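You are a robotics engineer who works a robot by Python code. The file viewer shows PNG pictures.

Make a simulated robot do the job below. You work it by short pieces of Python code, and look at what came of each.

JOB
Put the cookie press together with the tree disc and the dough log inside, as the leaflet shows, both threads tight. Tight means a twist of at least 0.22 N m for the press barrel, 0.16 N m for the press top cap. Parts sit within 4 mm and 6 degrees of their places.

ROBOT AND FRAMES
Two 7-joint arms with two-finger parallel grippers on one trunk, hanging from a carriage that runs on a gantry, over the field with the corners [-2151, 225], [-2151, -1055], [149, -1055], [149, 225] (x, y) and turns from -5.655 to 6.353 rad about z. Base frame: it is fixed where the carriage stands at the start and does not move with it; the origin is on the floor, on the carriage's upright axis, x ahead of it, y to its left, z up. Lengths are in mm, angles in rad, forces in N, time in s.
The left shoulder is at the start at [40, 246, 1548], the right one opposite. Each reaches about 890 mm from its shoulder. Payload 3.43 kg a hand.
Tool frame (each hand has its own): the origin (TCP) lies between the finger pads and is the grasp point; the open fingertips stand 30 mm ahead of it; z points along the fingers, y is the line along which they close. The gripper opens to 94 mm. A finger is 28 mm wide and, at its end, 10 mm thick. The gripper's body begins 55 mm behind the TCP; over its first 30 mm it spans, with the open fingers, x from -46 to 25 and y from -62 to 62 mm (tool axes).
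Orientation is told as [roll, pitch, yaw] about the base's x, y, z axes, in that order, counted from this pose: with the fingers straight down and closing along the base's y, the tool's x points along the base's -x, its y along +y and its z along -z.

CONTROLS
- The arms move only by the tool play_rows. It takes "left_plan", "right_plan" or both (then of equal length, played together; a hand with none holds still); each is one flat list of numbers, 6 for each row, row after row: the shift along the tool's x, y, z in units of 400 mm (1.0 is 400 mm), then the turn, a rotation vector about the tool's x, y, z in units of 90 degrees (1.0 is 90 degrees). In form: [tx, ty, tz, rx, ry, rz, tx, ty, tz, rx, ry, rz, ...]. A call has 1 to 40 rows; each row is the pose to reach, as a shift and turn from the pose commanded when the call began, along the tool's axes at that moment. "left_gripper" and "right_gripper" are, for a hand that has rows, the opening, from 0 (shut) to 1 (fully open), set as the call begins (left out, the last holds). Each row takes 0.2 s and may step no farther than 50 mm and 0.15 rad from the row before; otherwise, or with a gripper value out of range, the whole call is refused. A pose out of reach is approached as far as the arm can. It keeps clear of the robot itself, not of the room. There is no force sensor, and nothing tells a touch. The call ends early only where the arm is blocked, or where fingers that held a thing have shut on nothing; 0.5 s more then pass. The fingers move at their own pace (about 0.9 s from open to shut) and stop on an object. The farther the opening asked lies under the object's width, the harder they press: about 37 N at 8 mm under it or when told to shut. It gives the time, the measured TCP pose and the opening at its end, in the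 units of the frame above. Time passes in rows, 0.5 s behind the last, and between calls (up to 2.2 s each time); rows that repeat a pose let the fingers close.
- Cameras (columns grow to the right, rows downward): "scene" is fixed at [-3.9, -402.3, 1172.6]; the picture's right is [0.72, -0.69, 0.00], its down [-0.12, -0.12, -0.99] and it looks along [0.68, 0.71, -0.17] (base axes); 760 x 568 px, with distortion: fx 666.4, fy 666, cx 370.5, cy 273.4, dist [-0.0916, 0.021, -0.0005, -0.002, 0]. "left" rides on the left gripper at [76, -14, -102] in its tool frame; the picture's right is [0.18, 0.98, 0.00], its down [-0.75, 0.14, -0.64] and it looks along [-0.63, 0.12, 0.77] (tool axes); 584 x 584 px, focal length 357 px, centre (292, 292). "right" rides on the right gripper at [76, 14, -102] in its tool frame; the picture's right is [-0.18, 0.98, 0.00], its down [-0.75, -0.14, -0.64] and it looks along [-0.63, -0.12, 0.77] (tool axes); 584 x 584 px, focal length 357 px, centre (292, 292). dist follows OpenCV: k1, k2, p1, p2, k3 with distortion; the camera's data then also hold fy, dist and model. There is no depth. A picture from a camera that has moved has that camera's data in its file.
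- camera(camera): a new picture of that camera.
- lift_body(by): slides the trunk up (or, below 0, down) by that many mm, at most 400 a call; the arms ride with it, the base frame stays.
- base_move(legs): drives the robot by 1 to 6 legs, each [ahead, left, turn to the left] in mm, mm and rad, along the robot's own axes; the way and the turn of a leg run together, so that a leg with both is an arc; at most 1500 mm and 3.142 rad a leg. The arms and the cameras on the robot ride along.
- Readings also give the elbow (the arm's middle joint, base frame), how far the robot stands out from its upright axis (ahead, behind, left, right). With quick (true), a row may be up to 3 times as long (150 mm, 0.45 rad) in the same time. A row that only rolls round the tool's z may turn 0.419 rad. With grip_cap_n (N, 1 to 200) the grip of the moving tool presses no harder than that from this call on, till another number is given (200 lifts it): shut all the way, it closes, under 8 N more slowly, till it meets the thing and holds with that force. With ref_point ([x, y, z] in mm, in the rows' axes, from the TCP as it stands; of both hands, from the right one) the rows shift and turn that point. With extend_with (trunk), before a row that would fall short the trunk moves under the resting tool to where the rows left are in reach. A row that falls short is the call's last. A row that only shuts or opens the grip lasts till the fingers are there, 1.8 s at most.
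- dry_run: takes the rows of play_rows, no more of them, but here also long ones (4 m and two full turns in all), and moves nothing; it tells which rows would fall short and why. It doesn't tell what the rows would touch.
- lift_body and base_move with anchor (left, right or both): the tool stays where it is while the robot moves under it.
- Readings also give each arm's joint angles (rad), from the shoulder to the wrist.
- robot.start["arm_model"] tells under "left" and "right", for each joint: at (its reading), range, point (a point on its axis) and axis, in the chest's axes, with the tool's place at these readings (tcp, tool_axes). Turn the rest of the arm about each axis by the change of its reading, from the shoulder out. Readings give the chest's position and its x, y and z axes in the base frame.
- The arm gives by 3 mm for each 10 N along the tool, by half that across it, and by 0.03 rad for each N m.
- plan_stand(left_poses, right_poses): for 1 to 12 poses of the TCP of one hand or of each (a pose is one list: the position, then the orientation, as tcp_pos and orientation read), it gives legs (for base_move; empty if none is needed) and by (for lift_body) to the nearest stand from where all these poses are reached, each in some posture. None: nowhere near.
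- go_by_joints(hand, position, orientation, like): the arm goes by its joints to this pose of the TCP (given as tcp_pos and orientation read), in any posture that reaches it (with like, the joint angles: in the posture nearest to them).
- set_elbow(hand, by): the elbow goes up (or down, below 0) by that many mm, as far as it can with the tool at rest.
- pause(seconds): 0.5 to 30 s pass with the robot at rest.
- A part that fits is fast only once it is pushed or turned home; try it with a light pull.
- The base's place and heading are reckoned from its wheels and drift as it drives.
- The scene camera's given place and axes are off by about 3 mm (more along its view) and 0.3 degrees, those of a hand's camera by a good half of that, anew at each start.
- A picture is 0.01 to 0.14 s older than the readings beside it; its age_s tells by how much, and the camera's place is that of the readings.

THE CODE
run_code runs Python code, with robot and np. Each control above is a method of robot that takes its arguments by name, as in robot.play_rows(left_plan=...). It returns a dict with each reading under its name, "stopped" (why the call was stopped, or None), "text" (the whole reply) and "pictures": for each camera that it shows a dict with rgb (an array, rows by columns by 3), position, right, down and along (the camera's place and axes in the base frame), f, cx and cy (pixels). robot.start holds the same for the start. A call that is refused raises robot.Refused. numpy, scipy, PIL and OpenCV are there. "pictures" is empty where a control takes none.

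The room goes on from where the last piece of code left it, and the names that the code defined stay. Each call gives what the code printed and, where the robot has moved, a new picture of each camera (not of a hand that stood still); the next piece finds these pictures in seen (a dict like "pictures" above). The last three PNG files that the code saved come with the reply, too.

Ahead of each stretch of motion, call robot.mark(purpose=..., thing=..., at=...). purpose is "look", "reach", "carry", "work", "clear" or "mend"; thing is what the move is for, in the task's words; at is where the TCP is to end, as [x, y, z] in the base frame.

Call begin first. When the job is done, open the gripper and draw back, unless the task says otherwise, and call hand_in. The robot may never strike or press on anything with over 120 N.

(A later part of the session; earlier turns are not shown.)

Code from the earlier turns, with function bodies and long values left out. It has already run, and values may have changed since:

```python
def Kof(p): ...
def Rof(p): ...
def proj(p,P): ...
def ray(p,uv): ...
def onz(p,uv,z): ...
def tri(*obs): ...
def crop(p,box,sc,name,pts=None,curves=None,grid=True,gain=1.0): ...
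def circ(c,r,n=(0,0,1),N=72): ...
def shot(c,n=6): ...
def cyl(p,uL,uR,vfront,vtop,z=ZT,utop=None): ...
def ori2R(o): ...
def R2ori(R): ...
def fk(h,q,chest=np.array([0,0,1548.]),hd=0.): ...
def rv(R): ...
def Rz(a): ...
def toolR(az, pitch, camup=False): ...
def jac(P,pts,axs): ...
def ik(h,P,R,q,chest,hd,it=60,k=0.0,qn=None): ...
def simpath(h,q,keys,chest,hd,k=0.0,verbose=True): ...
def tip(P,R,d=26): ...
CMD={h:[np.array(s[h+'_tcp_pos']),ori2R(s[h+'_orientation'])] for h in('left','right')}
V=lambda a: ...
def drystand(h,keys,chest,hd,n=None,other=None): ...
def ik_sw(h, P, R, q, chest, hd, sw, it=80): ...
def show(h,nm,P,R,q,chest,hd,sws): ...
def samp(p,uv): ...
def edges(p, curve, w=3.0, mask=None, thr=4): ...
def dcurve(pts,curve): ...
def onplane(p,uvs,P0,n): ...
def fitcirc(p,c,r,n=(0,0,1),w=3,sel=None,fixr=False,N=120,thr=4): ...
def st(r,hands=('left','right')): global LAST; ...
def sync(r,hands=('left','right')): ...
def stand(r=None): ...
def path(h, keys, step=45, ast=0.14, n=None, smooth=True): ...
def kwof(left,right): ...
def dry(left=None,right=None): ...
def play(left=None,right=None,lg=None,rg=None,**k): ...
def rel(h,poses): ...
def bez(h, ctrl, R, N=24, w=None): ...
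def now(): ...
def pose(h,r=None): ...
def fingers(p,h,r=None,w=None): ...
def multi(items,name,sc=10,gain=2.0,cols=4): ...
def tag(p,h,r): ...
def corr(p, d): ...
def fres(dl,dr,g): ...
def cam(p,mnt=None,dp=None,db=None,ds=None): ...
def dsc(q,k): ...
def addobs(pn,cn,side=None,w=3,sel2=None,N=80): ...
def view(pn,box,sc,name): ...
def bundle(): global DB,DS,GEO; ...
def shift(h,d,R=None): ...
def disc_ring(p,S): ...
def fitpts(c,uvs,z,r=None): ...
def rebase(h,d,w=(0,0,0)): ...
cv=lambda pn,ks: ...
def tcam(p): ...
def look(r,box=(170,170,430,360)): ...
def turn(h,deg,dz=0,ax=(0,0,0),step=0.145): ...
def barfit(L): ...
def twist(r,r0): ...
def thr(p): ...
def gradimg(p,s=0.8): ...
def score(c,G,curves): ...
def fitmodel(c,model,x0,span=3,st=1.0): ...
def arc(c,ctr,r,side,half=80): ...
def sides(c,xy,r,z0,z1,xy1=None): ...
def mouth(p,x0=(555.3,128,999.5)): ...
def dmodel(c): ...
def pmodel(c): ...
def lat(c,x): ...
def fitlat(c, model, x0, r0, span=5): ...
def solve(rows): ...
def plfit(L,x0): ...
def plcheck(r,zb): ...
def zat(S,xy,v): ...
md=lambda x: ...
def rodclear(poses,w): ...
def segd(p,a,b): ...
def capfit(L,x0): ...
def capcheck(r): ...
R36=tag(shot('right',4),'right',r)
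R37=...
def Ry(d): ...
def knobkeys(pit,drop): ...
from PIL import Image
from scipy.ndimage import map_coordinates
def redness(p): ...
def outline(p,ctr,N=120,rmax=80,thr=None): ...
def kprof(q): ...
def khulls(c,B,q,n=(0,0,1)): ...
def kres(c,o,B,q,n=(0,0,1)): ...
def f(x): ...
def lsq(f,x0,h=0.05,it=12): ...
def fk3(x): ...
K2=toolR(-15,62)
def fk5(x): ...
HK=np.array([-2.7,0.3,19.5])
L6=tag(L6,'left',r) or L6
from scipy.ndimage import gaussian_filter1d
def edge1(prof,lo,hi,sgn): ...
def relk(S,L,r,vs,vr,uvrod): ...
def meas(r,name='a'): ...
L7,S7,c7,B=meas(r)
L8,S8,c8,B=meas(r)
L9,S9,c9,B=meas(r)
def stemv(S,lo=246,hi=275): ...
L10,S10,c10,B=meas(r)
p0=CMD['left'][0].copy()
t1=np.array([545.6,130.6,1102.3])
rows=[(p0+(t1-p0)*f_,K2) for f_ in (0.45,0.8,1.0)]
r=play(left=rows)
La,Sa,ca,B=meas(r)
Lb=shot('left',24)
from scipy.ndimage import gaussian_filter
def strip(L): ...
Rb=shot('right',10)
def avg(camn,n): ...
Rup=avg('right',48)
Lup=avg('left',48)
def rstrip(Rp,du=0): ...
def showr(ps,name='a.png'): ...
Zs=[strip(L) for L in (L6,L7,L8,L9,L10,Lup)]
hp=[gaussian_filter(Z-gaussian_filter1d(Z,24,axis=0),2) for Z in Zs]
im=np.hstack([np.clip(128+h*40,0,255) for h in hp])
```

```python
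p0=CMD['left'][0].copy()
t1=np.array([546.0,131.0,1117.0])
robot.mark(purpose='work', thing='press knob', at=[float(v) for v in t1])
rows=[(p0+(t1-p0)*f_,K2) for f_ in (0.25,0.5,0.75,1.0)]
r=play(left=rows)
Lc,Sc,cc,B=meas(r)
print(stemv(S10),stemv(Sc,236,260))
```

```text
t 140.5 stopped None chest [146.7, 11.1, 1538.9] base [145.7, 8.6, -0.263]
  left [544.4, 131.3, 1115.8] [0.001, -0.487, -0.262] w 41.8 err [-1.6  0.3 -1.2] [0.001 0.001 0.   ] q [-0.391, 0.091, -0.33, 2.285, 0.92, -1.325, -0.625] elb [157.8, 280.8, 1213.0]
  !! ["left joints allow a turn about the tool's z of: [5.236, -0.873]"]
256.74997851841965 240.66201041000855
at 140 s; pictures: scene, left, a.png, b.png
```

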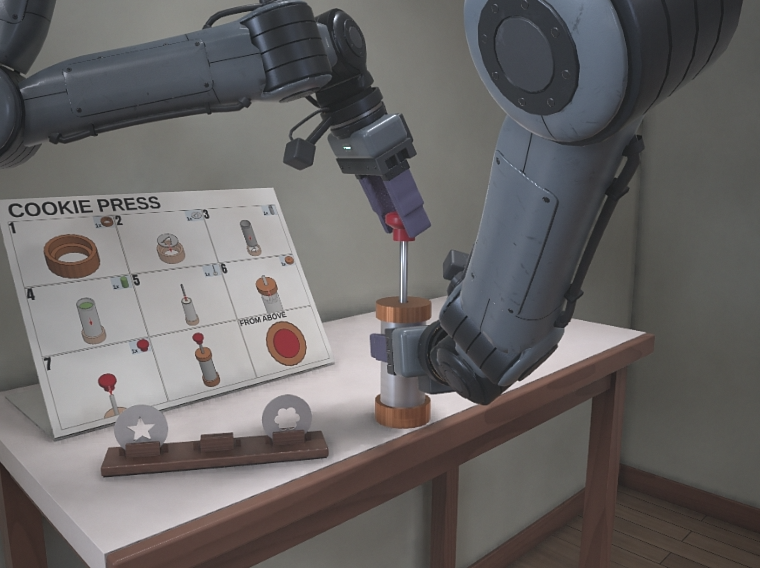

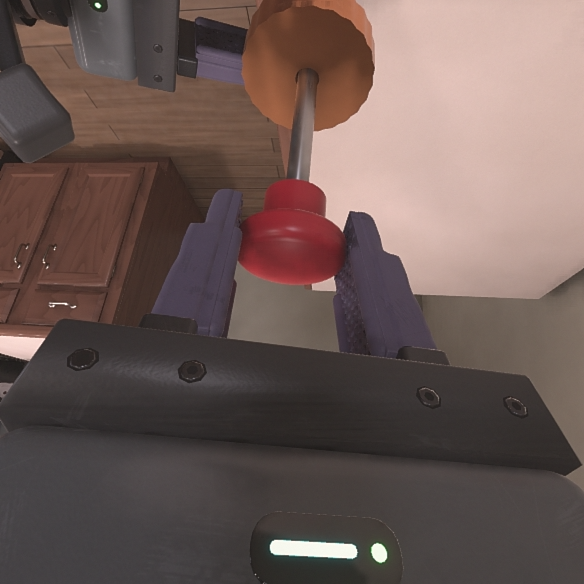

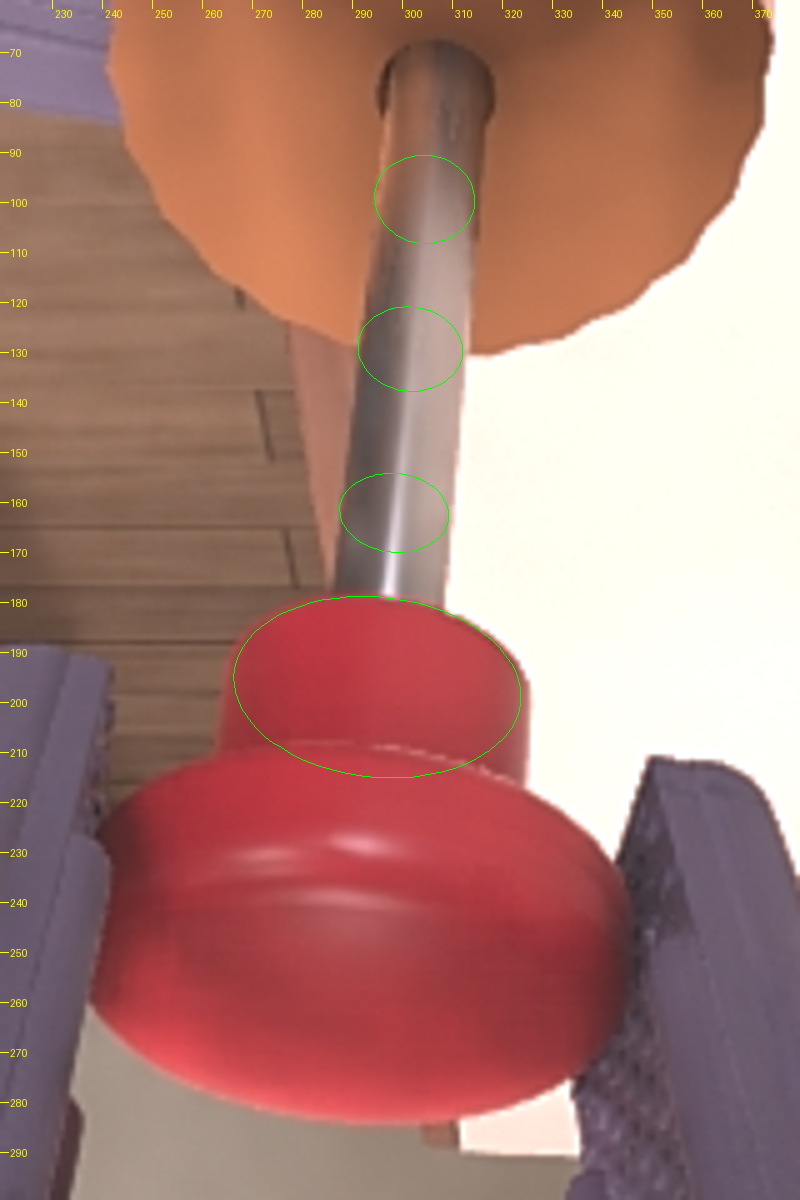

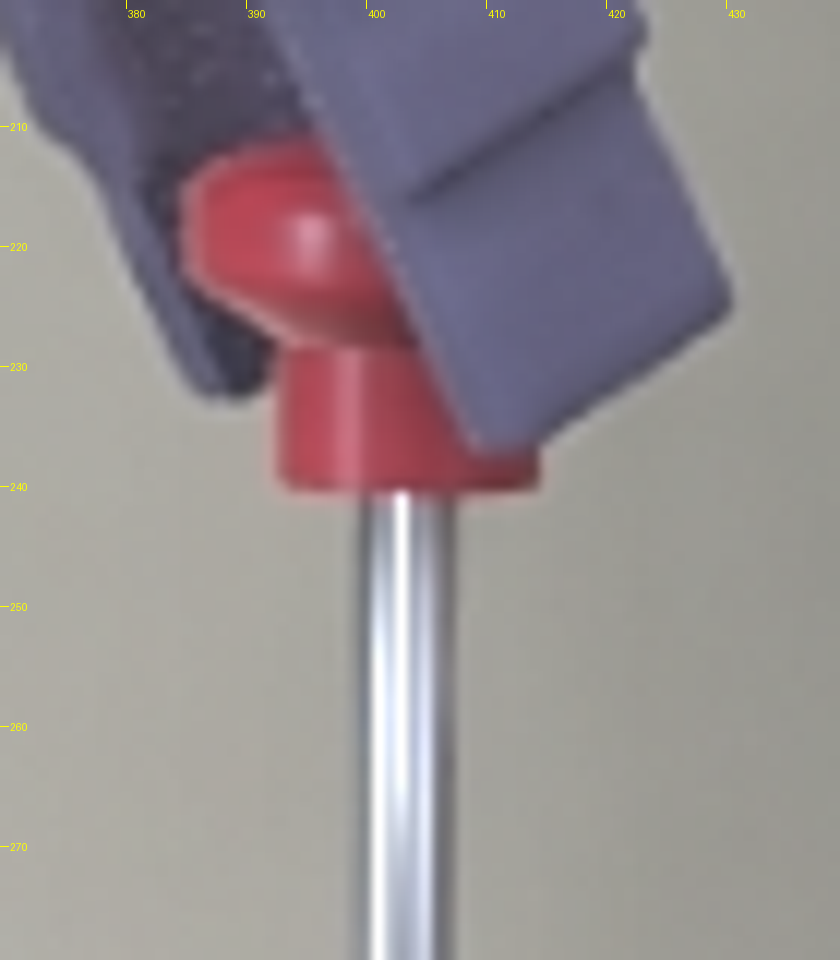

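```python
p0=CMD['left'][0].copy()
t1=np.array([545.6,130.6,1089.5])
robot.mark(purpose='work', thing='press plunger', at=[545.6,130.6,1098.0])
rows=[(p0+(t1-p0)*f_,K2) for f_ in (0.25,0.5,0.7,0.85,1.0)]+[(t1+[0,0,0.5],K2),(np.array([545.8,130.8,1096.3]),K2)]
r=play(left=rows)
Ld,Sd,cd,B=meas(r)
print(stemv(S9),stemv(S10),stemv(Sd))
```

```text
t 142.2 stopped None chest [146.5, 9.4, 1538.3] base [145.8, 8.6, -0.263]
  left [546.4, 130.8, 1097.2] [-0.003, -0.493, -0.263] w 41.8 err [0.6 0.  0.9] [-0.004 -0.003 -0.003] q [-0.456, -0.11, -0.187, 2.25, 0.703, -1.237, -0.656] elb [124.6, 228.8, 1222.9]
  !! ["left joints allow a turn about the tool's z of: [5.061, -0.175]"]
256.59886250623055 256.74997851841965 256.4966725963241
at 142 s; pictures: scene, left, a.png, b.png
```

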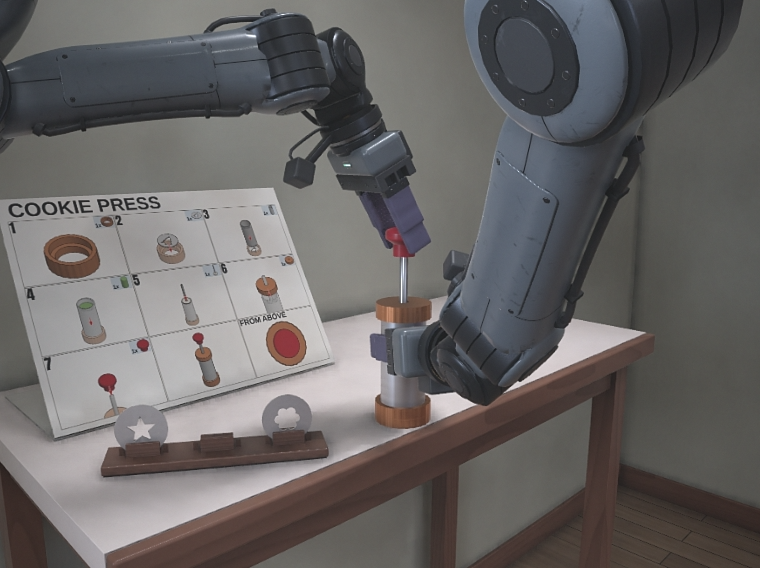

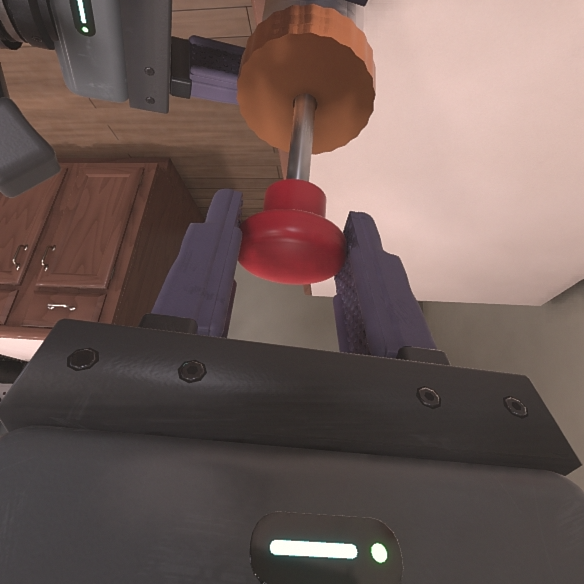

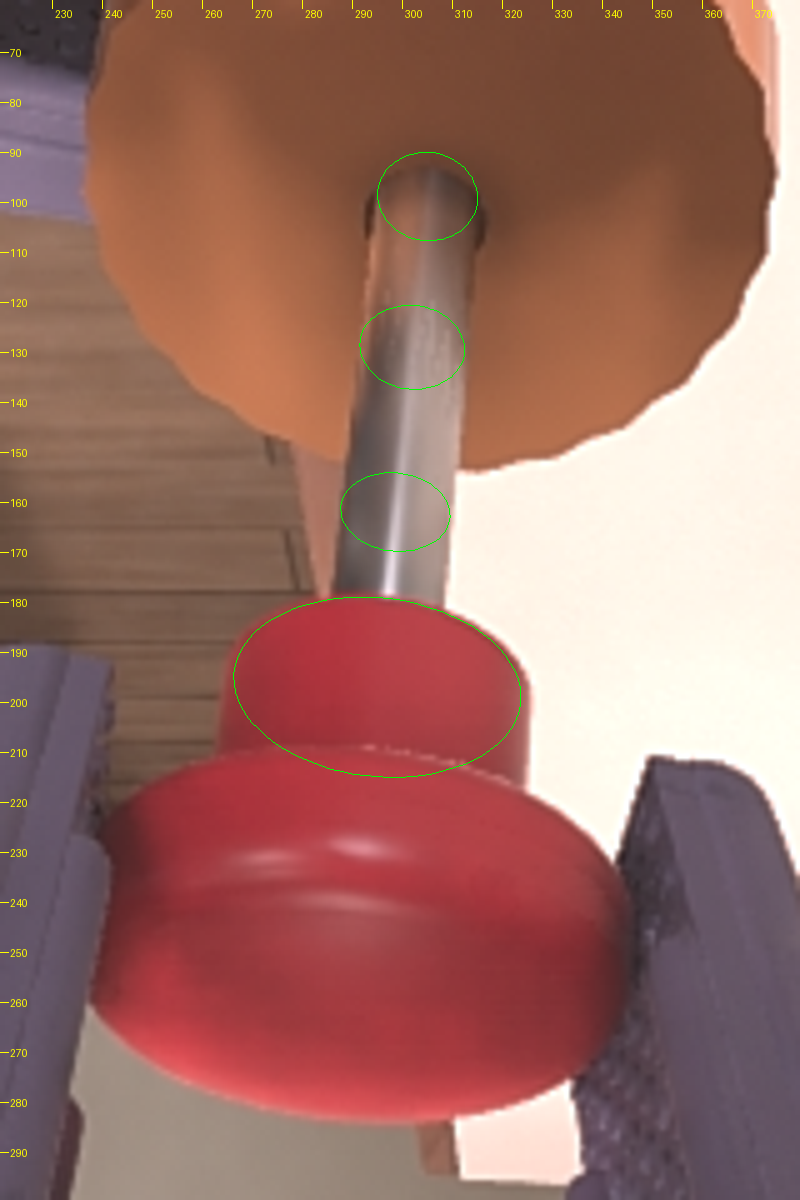

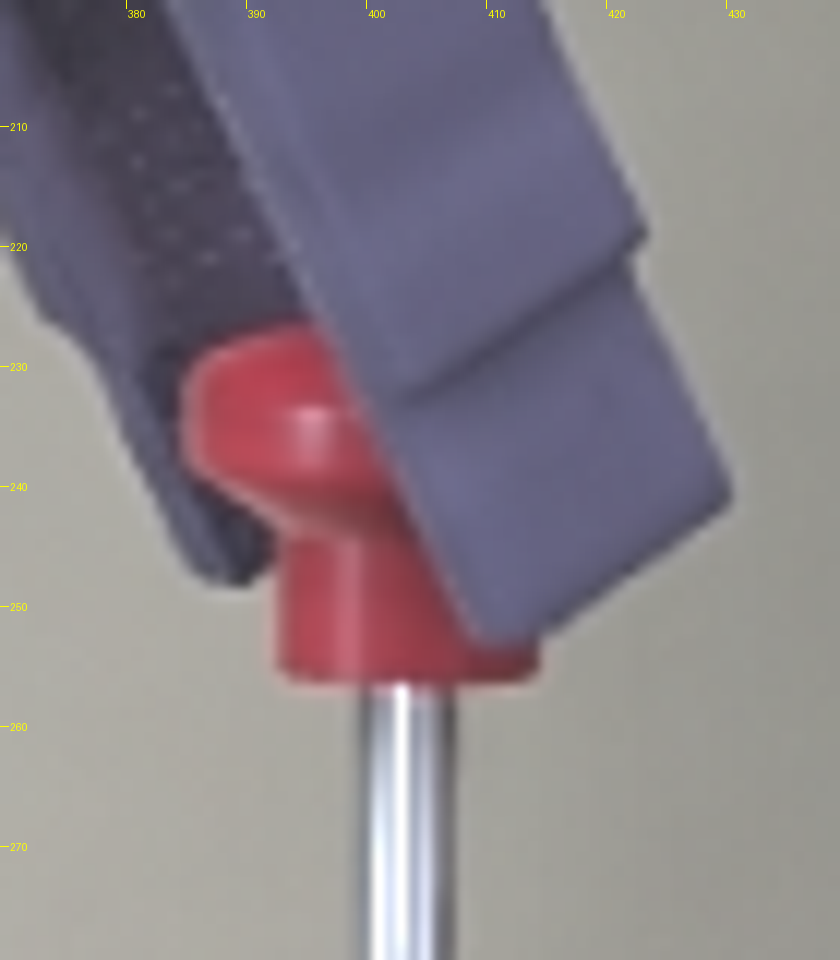

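```python
PL,RL=CMD['left']; PR,RR=CMD['right']
EL=np.array([530,215,1195.]); ER=np.array([520,-20,1000.])
kl=bez('left',[PL-RL[:,2]*45+[0,0,25],EL],RL)
kr=bez('right',[PR-RR[:,2]*70,PR-RR[:,2]*100,ER],RR)
pl_=path('left',kl,n=6); pr_=path('right',kr,n=6)
for (a,_),(b,_) in zip(pl_,pr_): print(np.round(RL.T@(a-PL),1),np.round(RR.T@(b-PR),1))
ok=dry(left=pl_,right=pr_); print(ok)
```

```text
[ -2.3   0.9 -13.6] [  0.    0.  -14.8]
[ -6.5   8.  -40. ] [  0.2   0.5 -44.5]
[ -9.8  22.3 -63.4] [  1.2   2.9 -74. ]
[-11.9  42.  -82.8] [   4.1   10.  -102.5]
[-13.2  65.  -98.1] [   9.8   23.7 -128.1]
[ -13.6   77.2 -104.5] [  13.4   32.3 -139.6]
dry 6 6 left hand would fall short: row 5, 6 (row 5: joint 4, 5 at its end (1 is at the shoulder); short by 10.0 mm and 0.0 rad; the last pose is in reach with the trunk moved by -400.0 mm; with extend_with the robot looks for a place from which the rows are in reach)
False
at 142 s; pictures: scene
```

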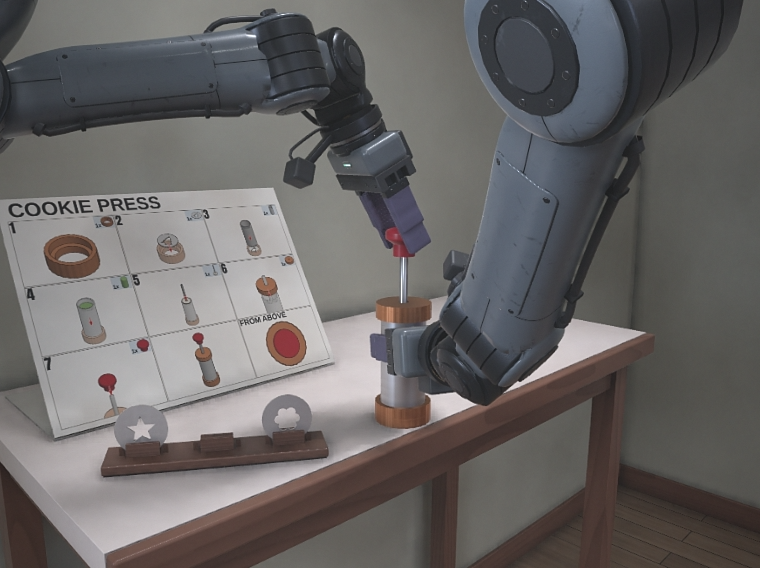

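```python
for EL,Re in ((np.array([575,165,1215.]),toolR(-10,42)),(np.array([560,150,1210.]),toolR(-12,40)),(np.array([590,175,1210.]),toolR(-8,45))):
    kl=bez('left',[PL+[-10,3,65],EL],Re)
    pl_=path('left',kl,n=6)
    ok=dry(left=pl_,right=pr_)
    if ok: break
print(EL,ok)
Hd=PL+RL@HK
for a,Ra in pl_: print(np.round(a,1),'knob in tool',np.round(Ra.T@(Hd-a),1))
```

```text
dry 6 6 every row is in reach
[ 575.  165. 1215.] True
[ 544.3  131.7 1109.3] knob in tool [ 3.  -0.3 31.7]
[ 544.3  135.3 1135.2] knob in tool [19.  -4.2 53.3]
[ 548.6  141.4 1160.3] knob in tool [ 40.5 -11.5  69.8]
[ 556.8  149.6 1183.8] knob in tool [ 65.8 -21.4  79.8]
[ 568.3  159.6 1205.1] knob in tool [ 93.4 -33.2  82.8]
[ 575.  165. 1215.] knob in tool [107.6 -39.5  81.7]
at 142 s; pictures: scene
```

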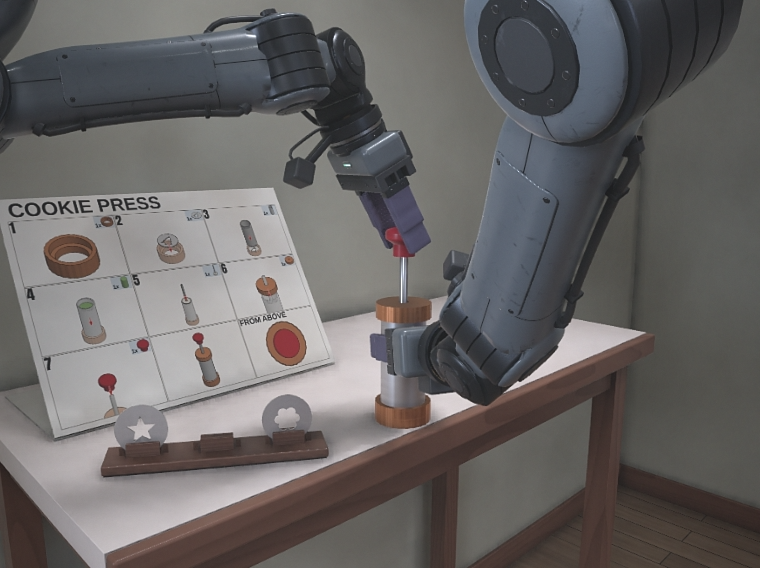

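```python
robot.mark(purpose='clear', thing='cookie press', at=[float(v) for v in EL])
r=play(left=[(PL.copy(),RL.copy())], right=[(PR.copy(),RR.copy())], lg=80, rg=90)
if r['stopped'] is None and r['left_grip_width']>70 and r['right_grip_width']>80:
    r=play(left=pl_, right=pr_)
Se=shot('scene',10)
crop(Se,(340,205,470,440),5,'a.png',gain=1.3)
print(stemv(Sd),stemv(Se))
```

```text
t 143.1 stopped None chest [146.4, 9.4, 1538.6] base [145.7, 8.6, -0.263]
  left [545.0, 131.5, 1098.6] [0.001, -0.487, -0.265] w 80.0 err [-0.8  0.7  2.3] [ 0.001  0.001 -0.003] q [-0.449, -0.086, -0.204, 2.246, 0.735, -1.246, -0.656] elb [122.7, 235.2, 1221.8]
  right [547.2, 114.8, 958.5] [-0.002, 1.365, -2.011] w 90.6 err [-0.  -0.1  0.6] [ 0.003 -0.001 -0.002] q [0.48, -0.002, -1.571, 0.796, 0.066, 0.51, -2.602] elb [280.9, -249.2, 1241.1]
  !! ["left joints allow a turn about the tool's z of: [5.061, -0.175]", "right joints allow a turn about the tool's z of: [2.443, -1.396]"]
t 145.8 stopped None chest [146.4, 9.4, 1538.1] base [145.7, 8.6, -0.263]
  left [573.6, 166.5, 1212.5] [-0.001, -0.835, -0.176] w 80.0 err [-1.4  1.5 -2.5] [-0.     0.003 -0.002] q [-0.464, 0.641, -0.354, 2.512, 0.578, -1.141, 0.23] elb [207.2, 447.2, 1272.9]
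  right [522.5, -21.4, 1001.3] [-0.002, 1.365, -2.011] w 90.6 err [ 2.5 -1.4  1.3] [ 0.003 -0.001 -0.002] q [0.532, 0.456, -1.571, 1.306, 0.049, 0.454, -2.564] elb [244.7, -396.1, 1266.9]
  !! ["left joints allow a turn about the tool's z of: [3.84, -3.142]", "right joints allow a turn about the tool's z of: [6.283, -1.047]"]
256.4966725963241 256.64888940293
at 146 s; pictures: scene, right, left, a.png
```

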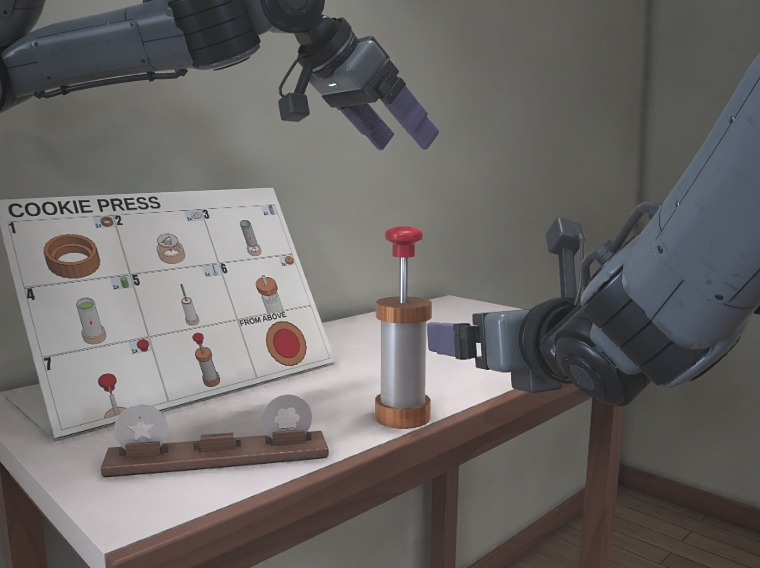

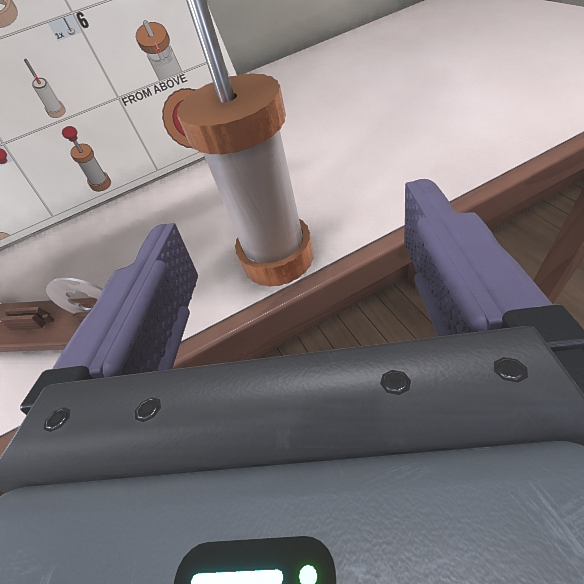

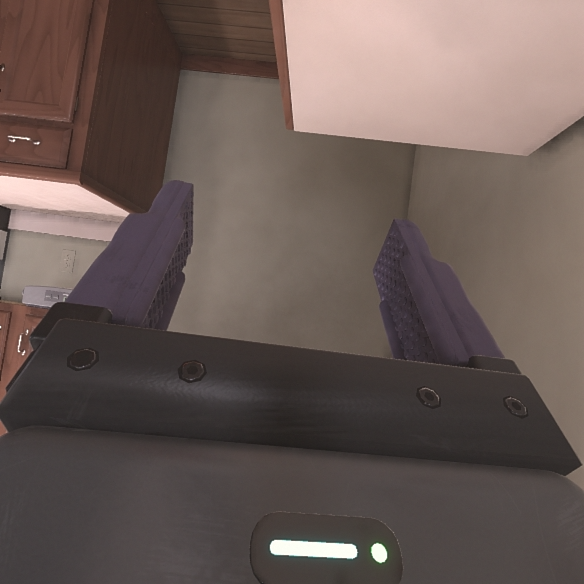

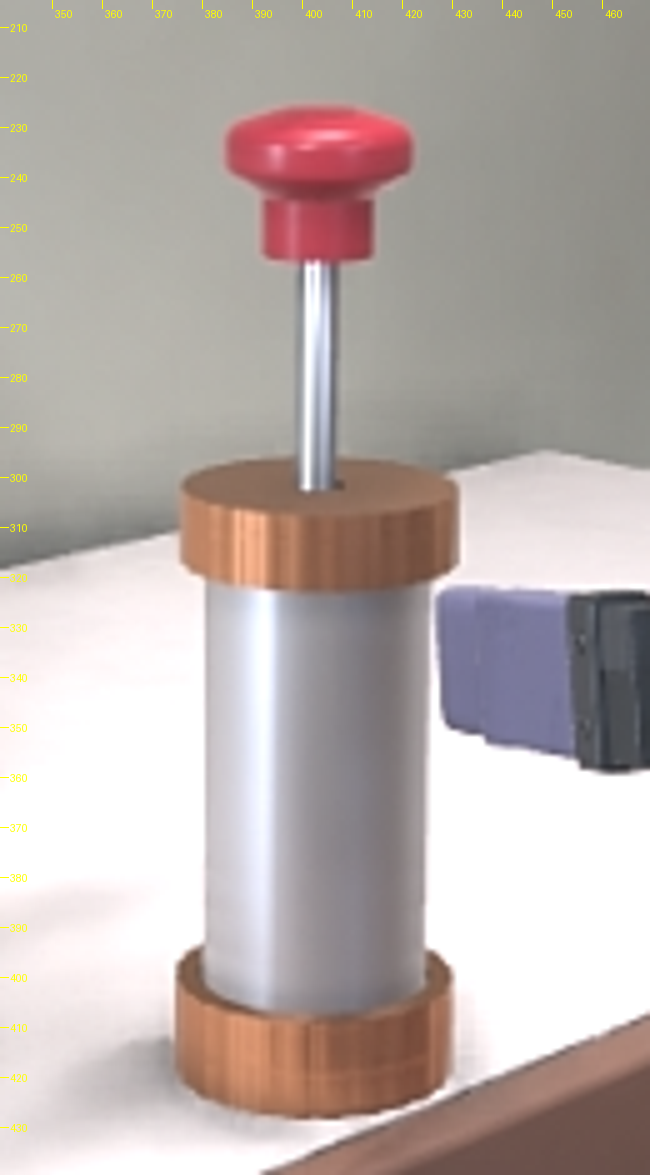

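```python
a=robot.start['pictures']['scene']['rgb']; b=np.clip(Se['rgb'],0,255).astype(np.uint8)
im=np.vstack([a[170:500,0:680],b[170:500,0:680]])
Image.fromarray(im).resize((1360,1320),Image.LANCZOS).save('a.png')
```

```text
at 146 s; pictures: a.png
```

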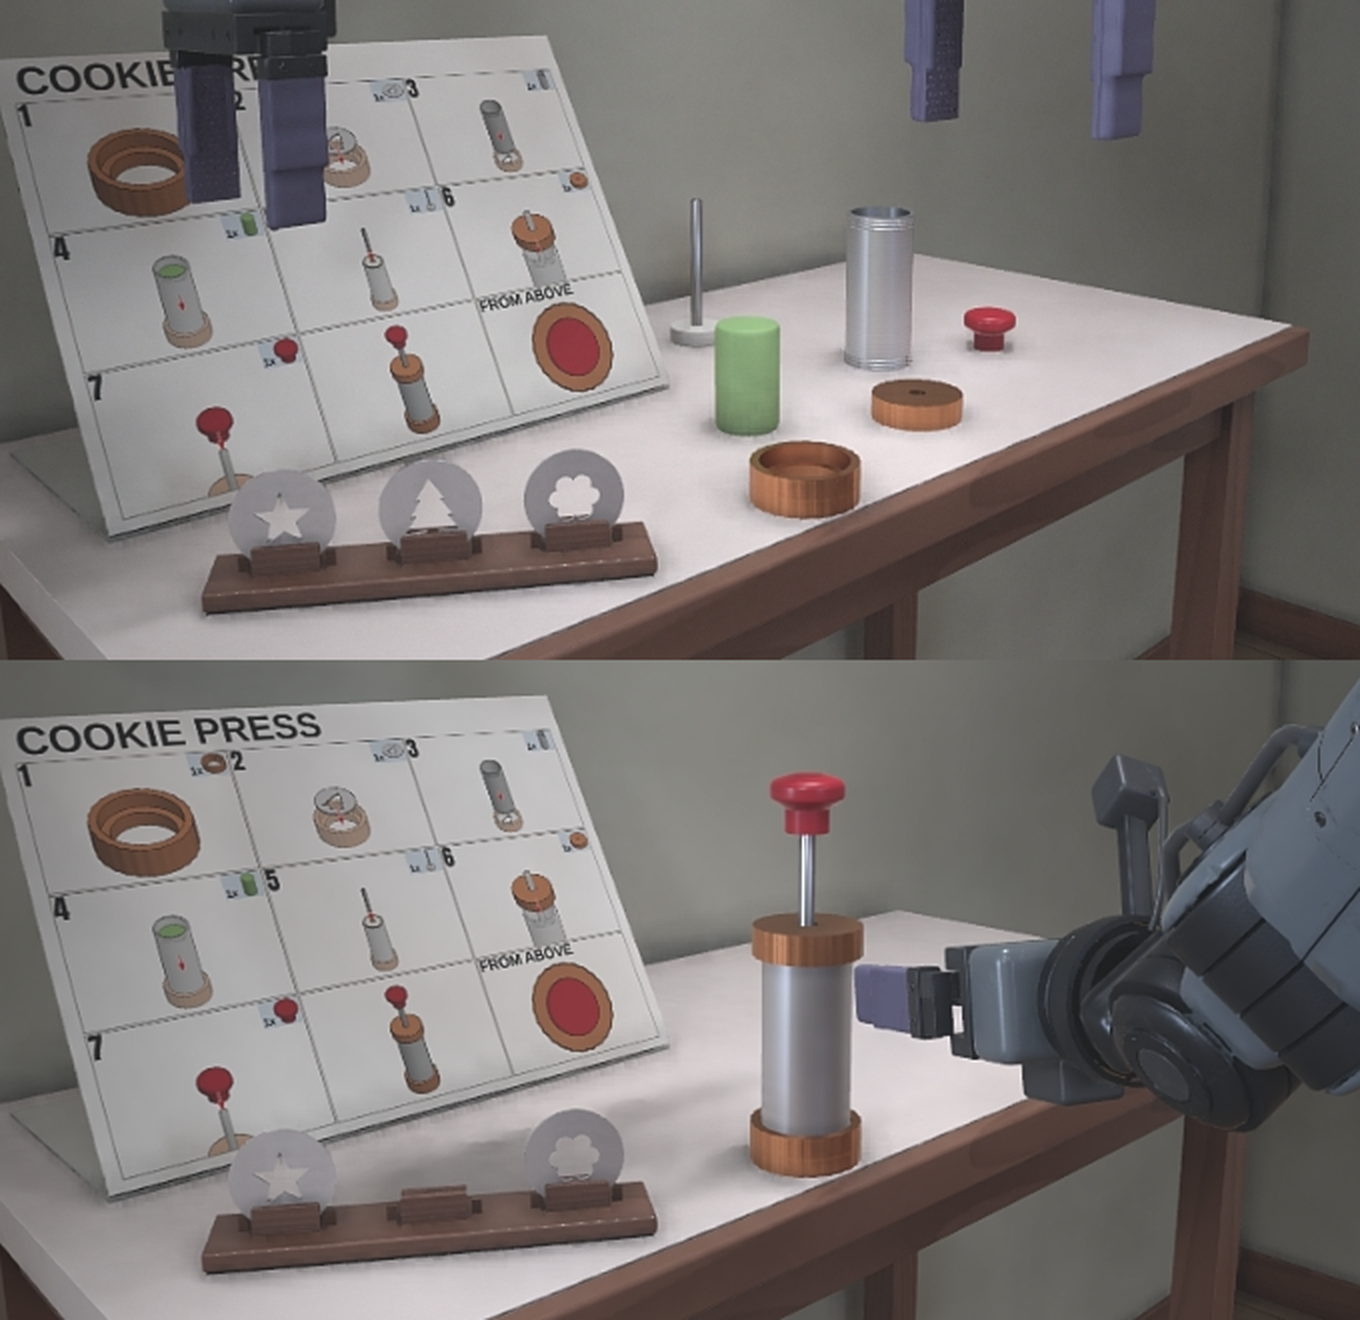

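Request:
hand_in()

```text
Handed in.
```

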